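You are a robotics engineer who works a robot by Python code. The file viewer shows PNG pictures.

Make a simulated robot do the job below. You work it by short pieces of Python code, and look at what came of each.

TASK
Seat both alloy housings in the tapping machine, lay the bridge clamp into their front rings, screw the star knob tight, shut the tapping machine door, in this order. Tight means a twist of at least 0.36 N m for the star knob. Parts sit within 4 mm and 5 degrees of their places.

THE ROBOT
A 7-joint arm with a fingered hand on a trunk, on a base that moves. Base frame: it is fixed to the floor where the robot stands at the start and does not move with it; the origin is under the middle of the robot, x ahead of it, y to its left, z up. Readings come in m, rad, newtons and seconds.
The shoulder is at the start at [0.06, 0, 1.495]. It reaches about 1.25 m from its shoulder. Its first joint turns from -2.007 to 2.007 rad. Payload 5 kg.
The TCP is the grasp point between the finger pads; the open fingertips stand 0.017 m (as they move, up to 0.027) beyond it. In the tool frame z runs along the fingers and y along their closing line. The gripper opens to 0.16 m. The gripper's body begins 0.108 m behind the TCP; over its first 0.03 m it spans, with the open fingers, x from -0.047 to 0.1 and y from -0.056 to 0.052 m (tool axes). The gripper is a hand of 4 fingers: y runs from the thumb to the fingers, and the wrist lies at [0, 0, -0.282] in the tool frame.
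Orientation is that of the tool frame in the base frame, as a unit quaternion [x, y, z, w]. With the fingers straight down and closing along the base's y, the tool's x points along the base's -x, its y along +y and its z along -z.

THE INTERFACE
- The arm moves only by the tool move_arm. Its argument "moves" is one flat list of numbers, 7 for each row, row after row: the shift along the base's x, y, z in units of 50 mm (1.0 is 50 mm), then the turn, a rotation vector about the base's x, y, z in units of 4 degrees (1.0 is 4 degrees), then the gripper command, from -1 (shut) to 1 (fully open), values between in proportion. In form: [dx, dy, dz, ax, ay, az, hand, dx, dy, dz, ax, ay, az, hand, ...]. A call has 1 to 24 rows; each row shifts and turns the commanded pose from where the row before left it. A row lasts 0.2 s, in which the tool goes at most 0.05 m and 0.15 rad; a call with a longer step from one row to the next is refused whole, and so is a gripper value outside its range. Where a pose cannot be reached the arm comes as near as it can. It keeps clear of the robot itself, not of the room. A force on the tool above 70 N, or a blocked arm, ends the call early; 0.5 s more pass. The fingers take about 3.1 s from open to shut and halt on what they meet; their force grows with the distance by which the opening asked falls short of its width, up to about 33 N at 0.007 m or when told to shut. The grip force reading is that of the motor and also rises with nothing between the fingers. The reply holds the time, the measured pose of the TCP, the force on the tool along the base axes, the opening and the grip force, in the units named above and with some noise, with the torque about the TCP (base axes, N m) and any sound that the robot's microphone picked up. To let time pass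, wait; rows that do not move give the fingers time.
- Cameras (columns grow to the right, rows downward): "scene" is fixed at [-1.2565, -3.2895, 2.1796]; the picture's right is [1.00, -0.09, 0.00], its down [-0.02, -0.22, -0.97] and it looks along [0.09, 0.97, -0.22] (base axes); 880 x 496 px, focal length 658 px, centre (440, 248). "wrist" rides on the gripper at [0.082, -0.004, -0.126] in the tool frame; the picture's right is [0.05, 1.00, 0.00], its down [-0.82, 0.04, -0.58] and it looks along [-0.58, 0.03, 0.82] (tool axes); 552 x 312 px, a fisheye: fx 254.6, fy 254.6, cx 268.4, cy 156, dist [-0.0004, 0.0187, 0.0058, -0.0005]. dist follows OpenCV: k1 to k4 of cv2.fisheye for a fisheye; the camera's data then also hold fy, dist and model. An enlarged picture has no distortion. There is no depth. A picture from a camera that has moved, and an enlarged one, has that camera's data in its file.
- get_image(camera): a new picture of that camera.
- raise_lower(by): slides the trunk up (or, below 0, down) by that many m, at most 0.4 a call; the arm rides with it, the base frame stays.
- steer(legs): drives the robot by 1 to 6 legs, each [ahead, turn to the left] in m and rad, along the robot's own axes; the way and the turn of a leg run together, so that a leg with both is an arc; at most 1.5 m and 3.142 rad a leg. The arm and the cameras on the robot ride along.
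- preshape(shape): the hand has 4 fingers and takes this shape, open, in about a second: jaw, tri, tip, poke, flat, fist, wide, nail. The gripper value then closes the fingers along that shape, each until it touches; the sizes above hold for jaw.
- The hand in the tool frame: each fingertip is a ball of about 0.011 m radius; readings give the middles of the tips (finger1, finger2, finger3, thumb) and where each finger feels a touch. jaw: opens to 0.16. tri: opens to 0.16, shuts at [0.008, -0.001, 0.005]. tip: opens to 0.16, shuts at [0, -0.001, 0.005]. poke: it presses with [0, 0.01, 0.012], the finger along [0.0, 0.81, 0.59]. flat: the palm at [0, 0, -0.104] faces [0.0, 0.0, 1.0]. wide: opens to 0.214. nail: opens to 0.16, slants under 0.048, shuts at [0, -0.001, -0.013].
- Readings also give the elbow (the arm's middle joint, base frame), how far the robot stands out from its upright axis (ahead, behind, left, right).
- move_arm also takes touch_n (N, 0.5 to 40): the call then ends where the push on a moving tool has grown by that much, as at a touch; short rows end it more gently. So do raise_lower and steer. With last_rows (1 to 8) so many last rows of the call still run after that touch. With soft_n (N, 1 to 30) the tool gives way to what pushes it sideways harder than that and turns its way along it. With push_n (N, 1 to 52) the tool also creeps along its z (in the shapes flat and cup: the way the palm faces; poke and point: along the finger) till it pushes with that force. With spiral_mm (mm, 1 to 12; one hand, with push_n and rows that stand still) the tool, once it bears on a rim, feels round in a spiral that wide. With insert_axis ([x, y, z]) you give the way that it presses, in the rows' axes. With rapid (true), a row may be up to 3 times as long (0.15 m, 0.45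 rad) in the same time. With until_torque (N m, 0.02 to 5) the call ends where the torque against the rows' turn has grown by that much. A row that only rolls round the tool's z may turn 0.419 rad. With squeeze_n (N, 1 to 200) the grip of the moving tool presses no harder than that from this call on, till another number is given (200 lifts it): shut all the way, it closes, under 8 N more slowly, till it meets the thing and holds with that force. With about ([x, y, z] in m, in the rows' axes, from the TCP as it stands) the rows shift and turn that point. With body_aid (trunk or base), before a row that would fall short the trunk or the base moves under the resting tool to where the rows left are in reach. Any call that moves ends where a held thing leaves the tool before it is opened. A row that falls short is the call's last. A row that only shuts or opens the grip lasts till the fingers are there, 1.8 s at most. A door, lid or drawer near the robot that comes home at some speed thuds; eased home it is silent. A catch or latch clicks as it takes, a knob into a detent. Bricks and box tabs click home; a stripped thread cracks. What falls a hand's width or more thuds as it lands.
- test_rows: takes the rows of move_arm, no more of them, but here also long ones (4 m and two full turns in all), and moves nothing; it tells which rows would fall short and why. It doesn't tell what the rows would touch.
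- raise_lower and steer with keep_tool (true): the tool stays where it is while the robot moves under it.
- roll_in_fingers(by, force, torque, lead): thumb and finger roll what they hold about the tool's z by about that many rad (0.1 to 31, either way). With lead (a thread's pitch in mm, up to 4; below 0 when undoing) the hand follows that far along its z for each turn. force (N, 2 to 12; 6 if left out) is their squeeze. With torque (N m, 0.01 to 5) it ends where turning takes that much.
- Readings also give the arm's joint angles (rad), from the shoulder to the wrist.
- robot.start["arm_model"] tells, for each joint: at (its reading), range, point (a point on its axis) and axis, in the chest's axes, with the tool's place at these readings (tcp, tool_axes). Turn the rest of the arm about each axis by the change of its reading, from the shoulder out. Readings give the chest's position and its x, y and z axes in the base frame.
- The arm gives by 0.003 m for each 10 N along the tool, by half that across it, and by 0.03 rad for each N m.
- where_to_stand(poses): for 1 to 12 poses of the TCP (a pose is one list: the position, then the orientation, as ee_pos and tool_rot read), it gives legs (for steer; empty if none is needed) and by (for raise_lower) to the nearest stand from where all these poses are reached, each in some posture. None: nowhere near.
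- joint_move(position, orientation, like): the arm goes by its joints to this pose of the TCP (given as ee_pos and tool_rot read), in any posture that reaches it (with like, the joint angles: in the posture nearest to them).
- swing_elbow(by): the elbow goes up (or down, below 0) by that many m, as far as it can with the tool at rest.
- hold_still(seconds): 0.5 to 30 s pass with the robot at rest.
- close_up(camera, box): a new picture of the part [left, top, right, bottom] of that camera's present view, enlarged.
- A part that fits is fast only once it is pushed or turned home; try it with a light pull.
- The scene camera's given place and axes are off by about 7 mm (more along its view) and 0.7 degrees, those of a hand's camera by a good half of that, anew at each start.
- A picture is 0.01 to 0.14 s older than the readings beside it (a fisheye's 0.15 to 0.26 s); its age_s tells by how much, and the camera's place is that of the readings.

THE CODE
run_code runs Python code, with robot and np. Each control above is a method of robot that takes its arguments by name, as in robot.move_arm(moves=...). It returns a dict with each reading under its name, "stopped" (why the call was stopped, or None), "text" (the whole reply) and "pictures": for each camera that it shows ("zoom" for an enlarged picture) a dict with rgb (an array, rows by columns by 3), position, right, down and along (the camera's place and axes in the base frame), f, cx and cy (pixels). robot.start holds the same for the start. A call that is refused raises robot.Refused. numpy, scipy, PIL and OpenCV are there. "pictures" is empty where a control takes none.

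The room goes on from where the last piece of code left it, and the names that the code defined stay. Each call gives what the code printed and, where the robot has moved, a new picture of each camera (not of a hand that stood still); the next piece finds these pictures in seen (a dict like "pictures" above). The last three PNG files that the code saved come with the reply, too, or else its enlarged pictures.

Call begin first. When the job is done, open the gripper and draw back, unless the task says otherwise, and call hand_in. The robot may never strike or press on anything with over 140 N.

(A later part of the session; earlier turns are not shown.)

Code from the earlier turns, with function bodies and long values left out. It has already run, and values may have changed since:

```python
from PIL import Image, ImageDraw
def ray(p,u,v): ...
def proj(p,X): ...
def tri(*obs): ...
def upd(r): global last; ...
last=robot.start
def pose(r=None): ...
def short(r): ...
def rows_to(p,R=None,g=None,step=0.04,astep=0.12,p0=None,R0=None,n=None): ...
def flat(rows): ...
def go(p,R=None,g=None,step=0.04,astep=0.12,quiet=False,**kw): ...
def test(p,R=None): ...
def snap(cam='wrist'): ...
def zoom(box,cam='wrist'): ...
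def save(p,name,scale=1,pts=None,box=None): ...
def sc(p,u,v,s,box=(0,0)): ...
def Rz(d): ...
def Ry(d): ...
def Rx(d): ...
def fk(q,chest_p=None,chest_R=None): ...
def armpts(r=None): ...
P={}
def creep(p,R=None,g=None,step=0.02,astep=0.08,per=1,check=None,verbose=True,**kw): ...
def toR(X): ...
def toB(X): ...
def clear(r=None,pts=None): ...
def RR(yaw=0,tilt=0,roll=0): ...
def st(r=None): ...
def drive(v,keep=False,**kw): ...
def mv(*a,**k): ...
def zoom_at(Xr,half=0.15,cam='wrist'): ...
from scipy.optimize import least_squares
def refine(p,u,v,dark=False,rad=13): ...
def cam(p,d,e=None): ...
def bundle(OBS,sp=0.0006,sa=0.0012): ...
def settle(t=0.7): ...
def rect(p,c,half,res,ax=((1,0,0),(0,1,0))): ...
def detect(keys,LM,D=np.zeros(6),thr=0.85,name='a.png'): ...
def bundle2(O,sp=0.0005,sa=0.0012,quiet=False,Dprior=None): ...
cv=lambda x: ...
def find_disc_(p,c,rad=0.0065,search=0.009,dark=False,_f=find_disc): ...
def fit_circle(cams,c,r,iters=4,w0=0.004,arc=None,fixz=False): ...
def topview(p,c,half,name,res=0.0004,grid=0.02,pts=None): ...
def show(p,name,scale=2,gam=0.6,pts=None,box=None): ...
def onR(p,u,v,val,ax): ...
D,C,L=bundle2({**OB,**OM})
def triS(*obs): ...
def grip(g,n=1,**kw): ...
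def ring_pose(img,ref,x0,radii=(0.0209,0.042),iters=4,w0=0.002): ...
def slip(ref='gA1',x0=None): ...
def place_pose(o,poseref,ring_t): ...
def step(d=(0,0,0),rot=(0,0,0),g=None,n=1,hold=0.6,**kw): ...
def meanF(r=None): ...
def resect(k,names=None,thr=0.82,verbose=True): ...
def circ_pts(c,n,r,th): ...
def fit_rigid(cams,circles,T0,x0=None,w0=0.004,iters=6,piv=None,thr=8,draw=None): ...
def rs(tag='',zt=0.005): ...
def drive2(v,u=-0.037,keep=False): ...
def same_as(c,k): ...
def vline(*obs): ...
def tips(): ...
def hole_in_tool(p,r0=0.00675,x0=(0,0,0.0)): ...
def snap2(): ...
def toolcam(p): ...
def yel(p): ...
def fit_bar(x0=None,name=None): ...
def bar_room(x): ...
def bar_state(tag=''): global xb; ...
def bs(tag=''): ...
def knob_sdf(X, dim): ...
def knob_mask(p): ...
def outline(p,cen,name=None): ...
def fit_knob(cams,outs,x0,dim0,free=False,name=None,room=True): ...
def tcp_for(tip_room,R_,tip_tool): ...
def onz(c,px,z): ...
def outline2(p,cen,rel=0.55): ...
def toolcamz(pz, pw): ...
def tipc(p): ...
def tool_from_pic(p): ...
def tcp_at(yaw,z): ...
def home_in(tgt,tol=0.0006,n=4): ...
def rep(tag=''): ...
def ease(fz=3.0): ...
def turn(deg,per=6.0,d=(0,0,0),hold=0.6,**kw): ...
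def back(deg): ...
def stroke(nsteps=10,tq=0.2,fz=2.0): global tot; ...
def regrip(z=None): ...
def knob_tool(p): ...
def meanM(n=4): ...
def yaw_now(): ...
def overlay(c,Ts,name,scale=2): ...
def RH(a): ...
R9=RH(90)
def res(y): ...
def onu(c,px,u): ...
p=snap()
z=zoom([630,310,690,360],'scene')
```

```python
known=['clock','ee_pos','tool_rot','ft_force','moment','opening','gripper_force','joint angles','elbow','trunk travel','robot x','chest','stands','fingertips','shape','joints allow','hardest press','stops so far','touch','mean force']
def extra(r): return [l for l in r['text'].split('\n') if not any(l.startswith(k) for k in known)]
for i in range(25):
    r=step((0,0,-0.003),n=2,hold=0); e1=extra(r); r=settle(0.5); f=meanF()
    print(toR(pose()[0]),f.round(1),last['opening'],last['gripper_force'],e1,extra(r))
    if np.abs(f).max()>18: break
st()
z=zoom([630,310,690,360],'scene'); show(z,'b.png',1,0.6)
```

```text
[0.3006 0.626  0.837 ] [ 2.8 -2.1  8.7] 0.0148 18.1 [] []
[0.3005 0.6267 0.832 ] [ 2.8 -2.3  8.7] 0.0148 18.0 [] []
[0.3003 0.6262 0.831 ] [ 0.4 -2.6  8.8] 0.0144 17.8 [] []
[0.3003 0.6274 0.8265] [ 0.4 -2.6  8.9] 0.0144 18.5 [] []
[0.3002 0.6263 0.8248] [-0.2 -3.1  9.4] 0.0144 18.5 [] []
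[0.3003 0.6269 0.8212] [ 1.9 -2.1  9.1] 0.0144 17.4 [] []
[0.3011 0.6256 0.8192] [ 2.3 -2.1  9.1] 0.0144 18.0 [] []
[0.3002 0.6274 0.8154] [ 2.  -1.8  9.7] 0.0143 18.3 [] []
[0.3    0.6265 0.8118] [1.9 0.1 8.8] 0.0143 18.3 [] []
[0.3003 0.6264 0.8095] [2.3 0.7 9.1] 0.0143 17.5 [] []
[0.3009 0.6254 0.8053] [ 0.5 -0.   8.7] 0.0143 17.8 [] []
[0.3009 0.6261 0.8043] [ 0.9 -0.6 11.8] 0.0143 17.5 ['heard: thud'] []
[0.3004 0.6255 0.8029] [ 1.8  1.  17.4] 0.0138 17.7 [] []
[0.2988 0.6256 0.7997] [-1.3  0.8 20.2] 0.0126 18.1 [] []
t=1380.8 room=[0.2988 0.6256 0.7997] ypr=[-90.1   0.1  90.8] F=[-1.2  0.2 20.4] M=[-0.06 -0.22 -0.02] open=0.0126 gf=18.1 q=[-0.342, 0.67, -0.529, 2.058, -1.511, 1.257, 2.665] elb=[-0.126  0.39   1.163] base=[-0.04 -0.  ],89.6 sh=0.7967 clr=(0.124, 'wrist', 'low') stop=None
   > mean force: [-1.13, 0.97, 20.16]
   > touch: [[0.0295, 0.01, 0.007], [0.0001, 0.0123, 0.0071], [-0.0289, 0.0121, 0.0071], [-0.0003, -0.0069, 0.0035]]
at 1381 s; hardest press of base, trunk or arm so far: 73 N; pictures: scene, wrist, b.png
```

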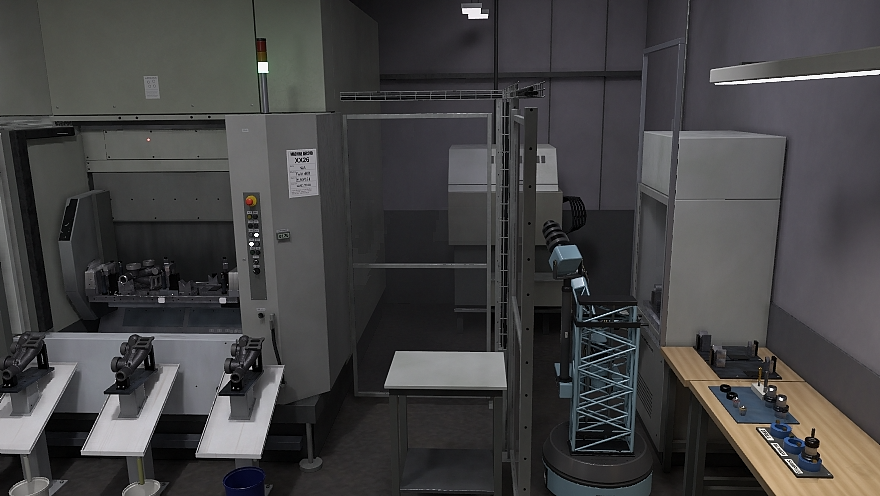

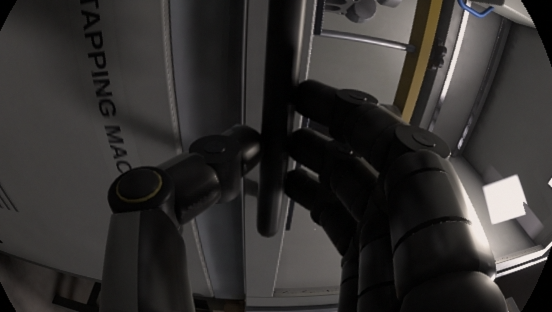

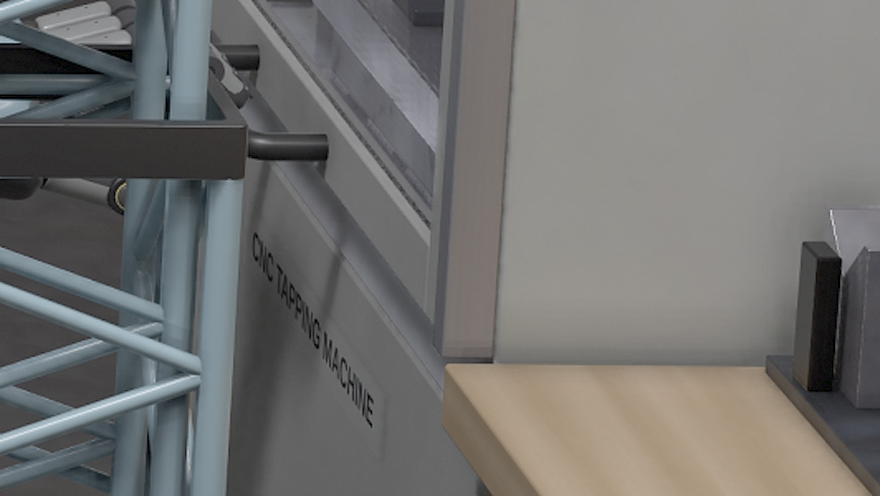

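```python
step((0,0,0.003)); print(toR(pose()[0]),meanF())
grip(-0.3,2); settle(1.0); print(meanF(),extra(last))
grip(-0.05,1)
r=mv([0.20,0.626,0.803],R9,step=0.01,touch_n=5); settle(2.0); st()
P['e1z']=zoom([190,20,370,200]); P['e1']=snap(); show(P['e1'],'a.png',2,0.6)
r=mv([0.20,0.626,0.86],R9,step=0.02); settle(); P['e2z']=zoom([140,20,320,200])
im=np.hstack([P[k]['rgb'] for k in ('e1z','e2z')]); Image.fromarray((255*(im/255.)**0.6).astype(np.uint8)).save('b.png')
```

```text
[0.2989 0.6257 0.8002] [-2.36  -2.858 11.41 ]
t=1384.5 room=[0.2993 0.6265 0.8023] ypr=[-90.2  -0.1  90.6] F=[-0.4 -0.6  0.2] M=[-0.01 -0.    0.01] open=0.0554 gf=0.0 q=[-0.346, 0.665, -0.531, 2.059, -1.508, 1.257, 2.658] elb=[-0.129  0.386  1.167] base=[-0.04 -0.  ],89.6 sh=0.7966 clr=(0.125, 'wrist', 'low') stop=None
   > mean force: [-0.12, -0.16, 0.44]
[[0.0307, 0.0381, 0.0068], [-0.0005, 0.0385, 0.0068], [-0.0299, 0.0394, 0.0069], [0.0003, -0.0409, 0.0044]]
[ 0.1168  0.0292 -0.13  ] []
t=1386.5 room=[0.2993 0.6265 0.8022] ypr=[-90.2  -0.1  90.6] F=[ 0.  -0.9 -0.4] M=[-0.02  0.03 -0.01] open=0.0754 gf=0.1 q=[-0.346, 0.665, -0.531, 2.059, -1.508, 1.257, 2.658] elb=[-0.129  0.386  1.167] base=[-0.04 -0.  ],89.6 sh=0.7966 clr=(0.125, 'wrist', 'low') stop=None
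   > mean force: [-0.13, 0.02, 0.1]
[[0.0299, 0.0486, 0.007], [0.0002, 0.0476, 0.0067], [-0.03, 0.048, 0.0063], [-0.0001, -0.0501, 0.004]]
t=1392.8 room=[0.2009 0.6279 0.799 ] ypr=[-89.8  -0.   89.5] F=[ 0.1 -0.6 -0.6] M=[ 0.02 -0.01 -0.04] open=0.0756 gf=0.0 q=[-0.471, 0.642, -0.469, 2.063, -1.372, 1.358, 2.62] elb=[-0.165  0.365  1.173] base=[-0.04 -0.  ],89.6 sh=0.7966 clr=(0.212, 'elbow', 'fence') stop=None
t=1394.8 room=[0.2011 0.628  0.7988] ypr=[-89.8  -0.   89.5] F=[ 0.7 -0.4 -0.3] M=[-0.02  0.03  0.01] open=0.0756 gf=0.1 q=[-0.471, 0.642, -0.469, 2.061, -1.372, 1.358, 2.62] elb=[-0.165  0.365  1.173] base=[-0.04 -0.  ],89.6 sh=0.7966 clr=(0.212, 'elbow', 'fence') stop=None
   > mean force: [-0.16, 0.1, 0.12]
t=1396.4 room=[0.1997 0.6261 0.8594] ypr=[-90.3   0.3  89.8] F=[-0.8  0.2 -0.1] M=[-0.01 -0.   -0.02] open=0.0757 gf=0.0 q=[-0.461, 0.531, -0.456, 2.054, -1.393, 1.415, 2.52] elb=[-0.145  0.326  1.208] base=[-0.04 -0.  ],89.6 sh=0.797 clr=(0.223, 'wrist', 'low') stop=None
at 1397 s; hardest press of base, trunk or arm so far: 73 N; pictures: scene, wrist, a.png, b.png
```

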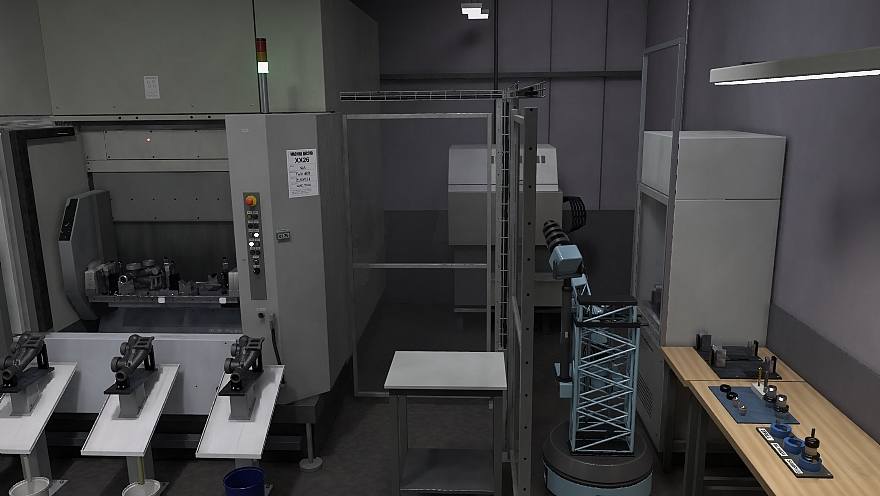

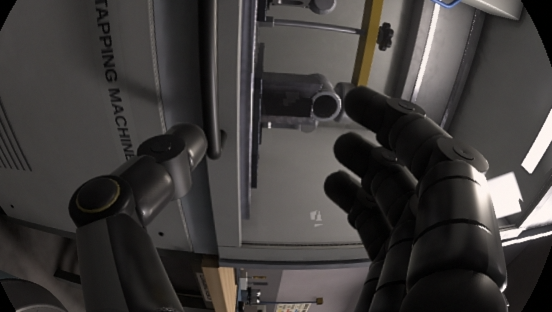

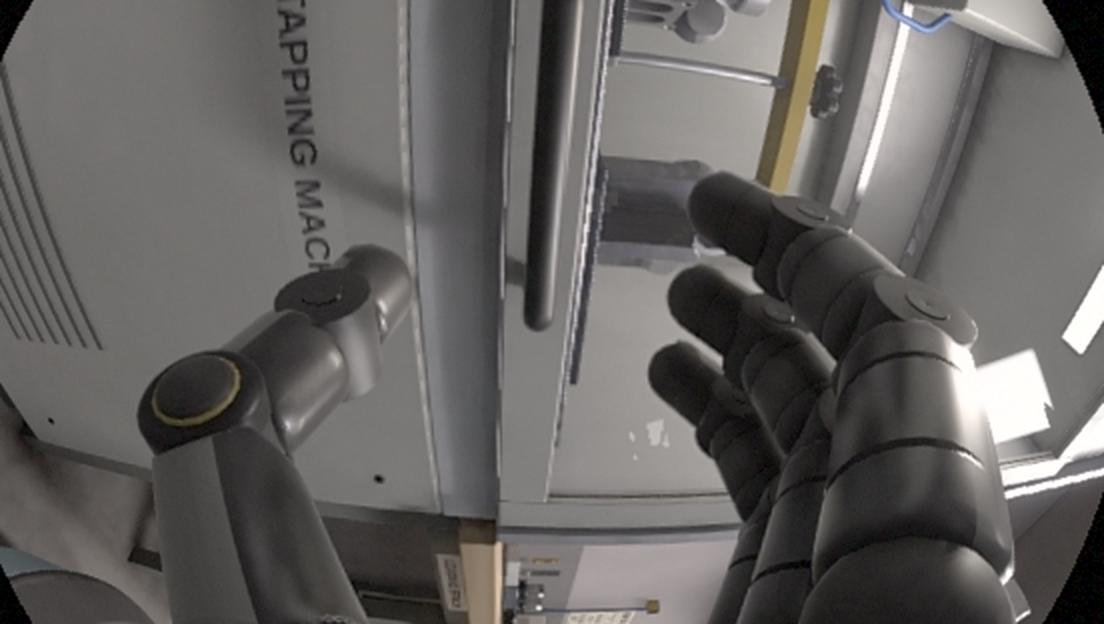

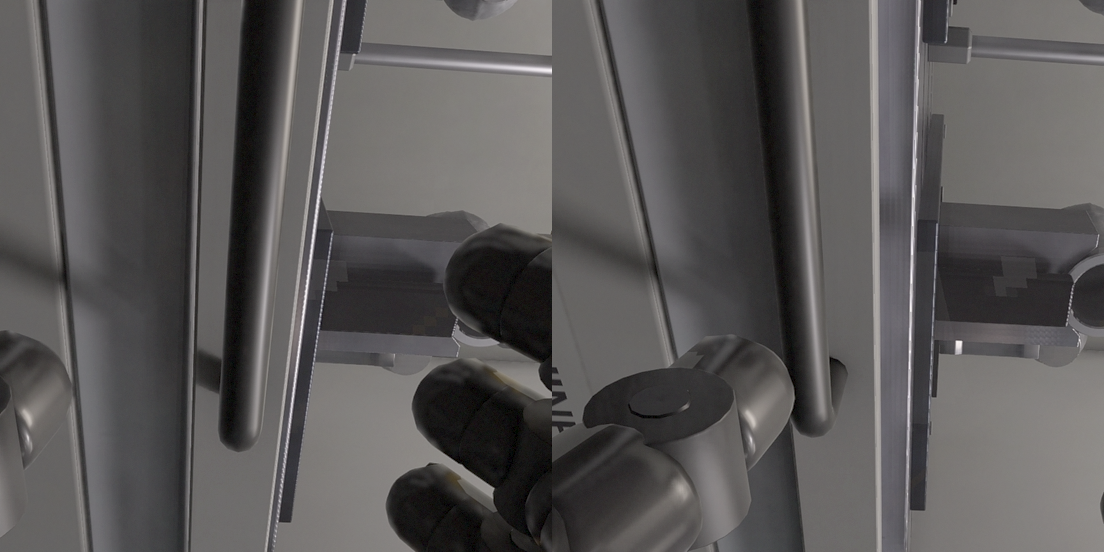

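```python
E={'e1z':[(240,2),(304,2),(230,220),(283,220),(220,420),(262,420)],'e2z':[(746-552,2),(806-552,2),(770-552,220),(820-552,220),(792-552,400),(832-552,400)]}
RS=[[toR(x) for x in ray(cam(P[k],D),*px)] for k in E for px in E[k]]
s=least_squares(res,[0.31,0.80,0.01,0,0]); print('bar',s.x)
print('lower edge',onu(cam(P['e1z'],D),(195,300),0.349))
r=upd(robot.raise_lower(by=0.3)); st(r)
r=mv([0.15,0.68,1.16],R9,step=0.02)
grip(1.0,2); settle(3.0); st()
z=zoom([150,0,370,220]); a=np.rot90(z['rgb']); Image.fromarray((255*(a/255.)**0.7).astype(np.uint8)).resize((a.shape[1]*2,a.shape[0]*2),Image.LANCZOS).save('a.png')
z=zoom([600,150,880,490],'scene'); show(z,'b.png',1,0.8)
z=zoom([630,310,690,360],'scene'); show(z,'c.png',1,0.6)
```

```text
bar [ 0.3021  0.803   0.0084 -0.0311 -0.0014]
lower edge [0.349  0.5849 0.7815]
t=1401.2 room=[0.1998 0.6246 1.1599] ypr=[-90.3   0.   89.8] F=[ 0.2 -0.4  0.1] M=[-0.01 -0.03  0.02] open=0.0757 gf=0.0 q=[-0.456, 0.524, -0.445, 2.054, -1.396, 1.424, 2.519] elb=[-0.142  0.323  1.51 ] base=[-0.04 -0.  ],89.6 sh=1.0946 clr=(0.236, 'elbow', 'fence') stop=None
t=1403.1 room=[0.1488 0.6792 1.1602] ypr=[-89.8  -0.   89.8] F=[ 0.5 -0.1  0.1] M=[0.06 0.02 0.02] open=0.0757 gf=0.0 q=[-0.483, 0.602, -0.412, 1.899, -1.326, 1.471, 2.435] elb=[-0.166  0.349  1.486] base=[-0.04 -0.  ],89.6 sh=1.0946 clr=(0.213, 'elbow', 'fence') stop=None
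t=1405.0 room=[0.1486 0.6793 1.1602] ypr=[-89.7  -0.   89.9] F=[ 0.2  0.4 -0.2] M=[0.02 0.   0.  ] open=0.1601 gf=0.0 q=[-0.483, 0.602, -0.412, 1.899, -1.326, 1.471, 2.436] elb=[-0.165  0.348  1.481] base=[-0.04 -0.  ],89.6 sh=1.0946 clr=(0.213, 'elbow', 'fence') stop=None
   > mean force: [0.11, -0.06, 0.14]
[[0.0305, 0.0912, 0.0057], [0.0002, 0.091, 0.0064], [-0.0306, 0.091, 0.0058], [0.0001, -0.093, 0.0041]]
t=1408.0 room=[0.1486 0.6793 1.1602] ypr=[-89.7  -0.   89.9] F=[-0.7  0.5  0.5] M=[ 0.01  0.03 -0.04] open=0.1601 gf=0.0 q=[-0.483, 0.602, -0.412, 1.899, -1.326, 1.471, 2.436] elb=[-0.165  0.348  1.481] base=[-0.04 -0.  ],89.6 sh=1.0946 clr=(0.213, 'elbow', 'fence') stop=None
   > mean force: [-0.13, -0.01, 0.06]
at 1408 s; hardest press of base, trunk or arm so far: 73 N; pictures: scene, wrist, a.png, b.png, c.png
```

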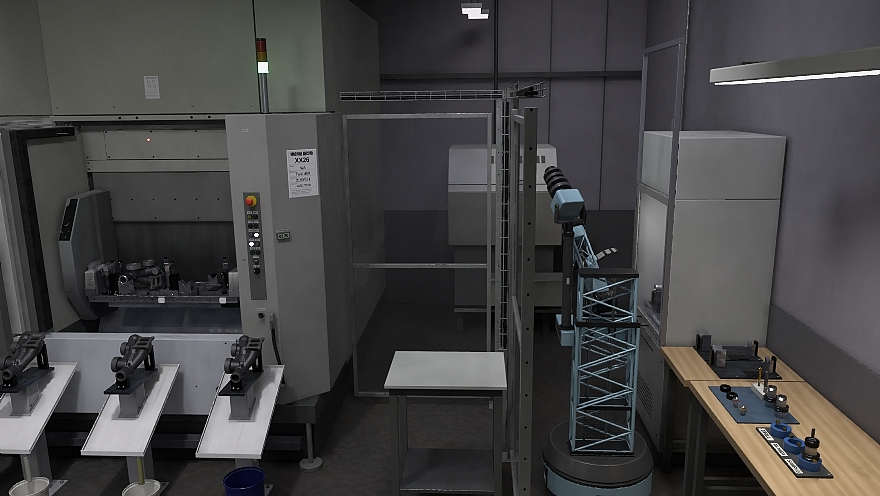

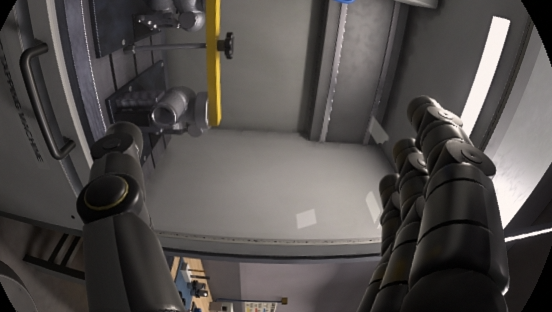

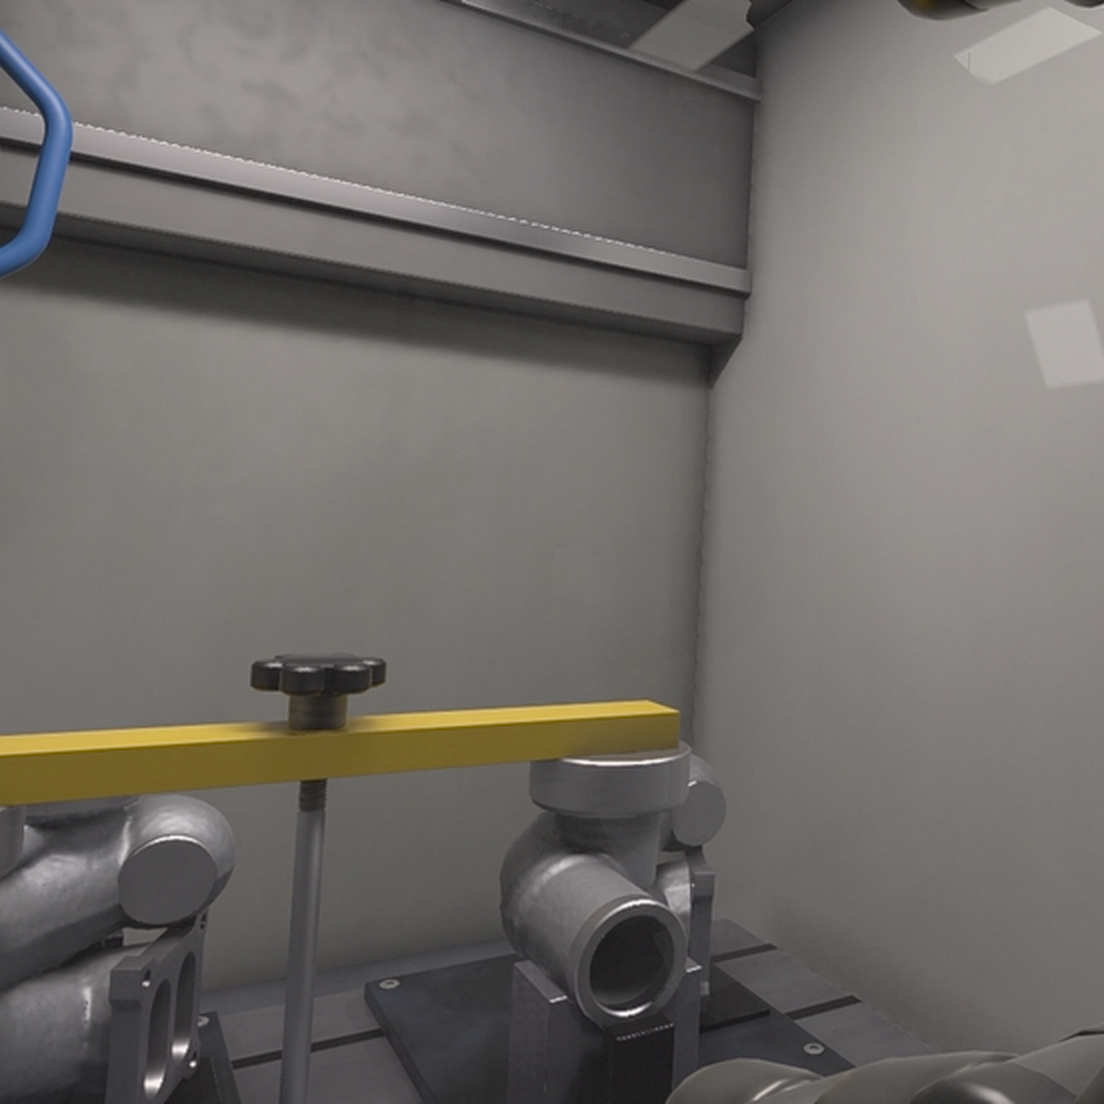

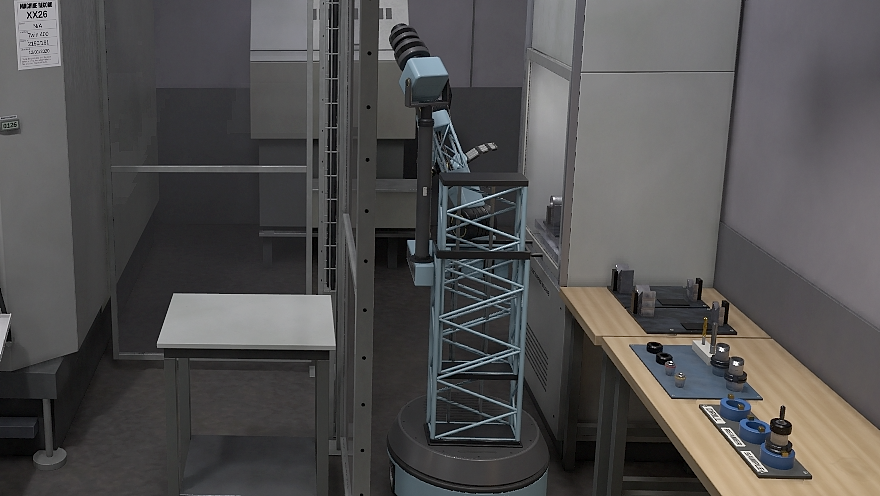

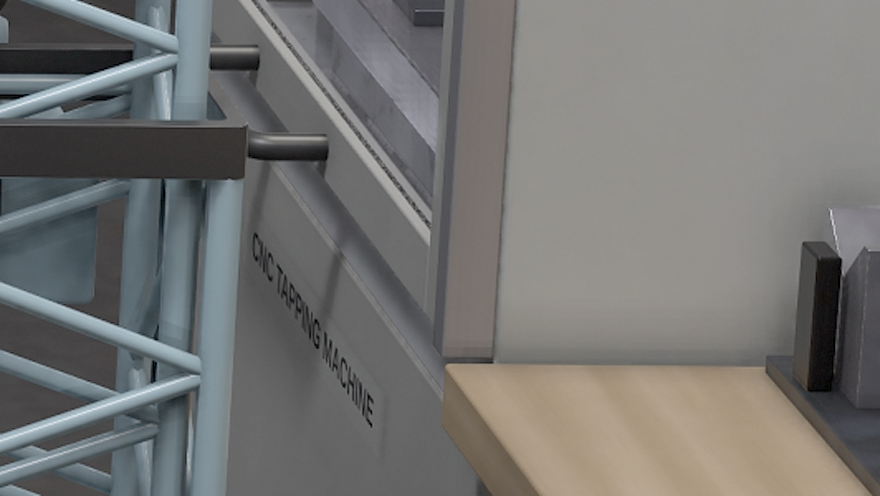

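Request:
hand_in()

```text
Handed in.
```

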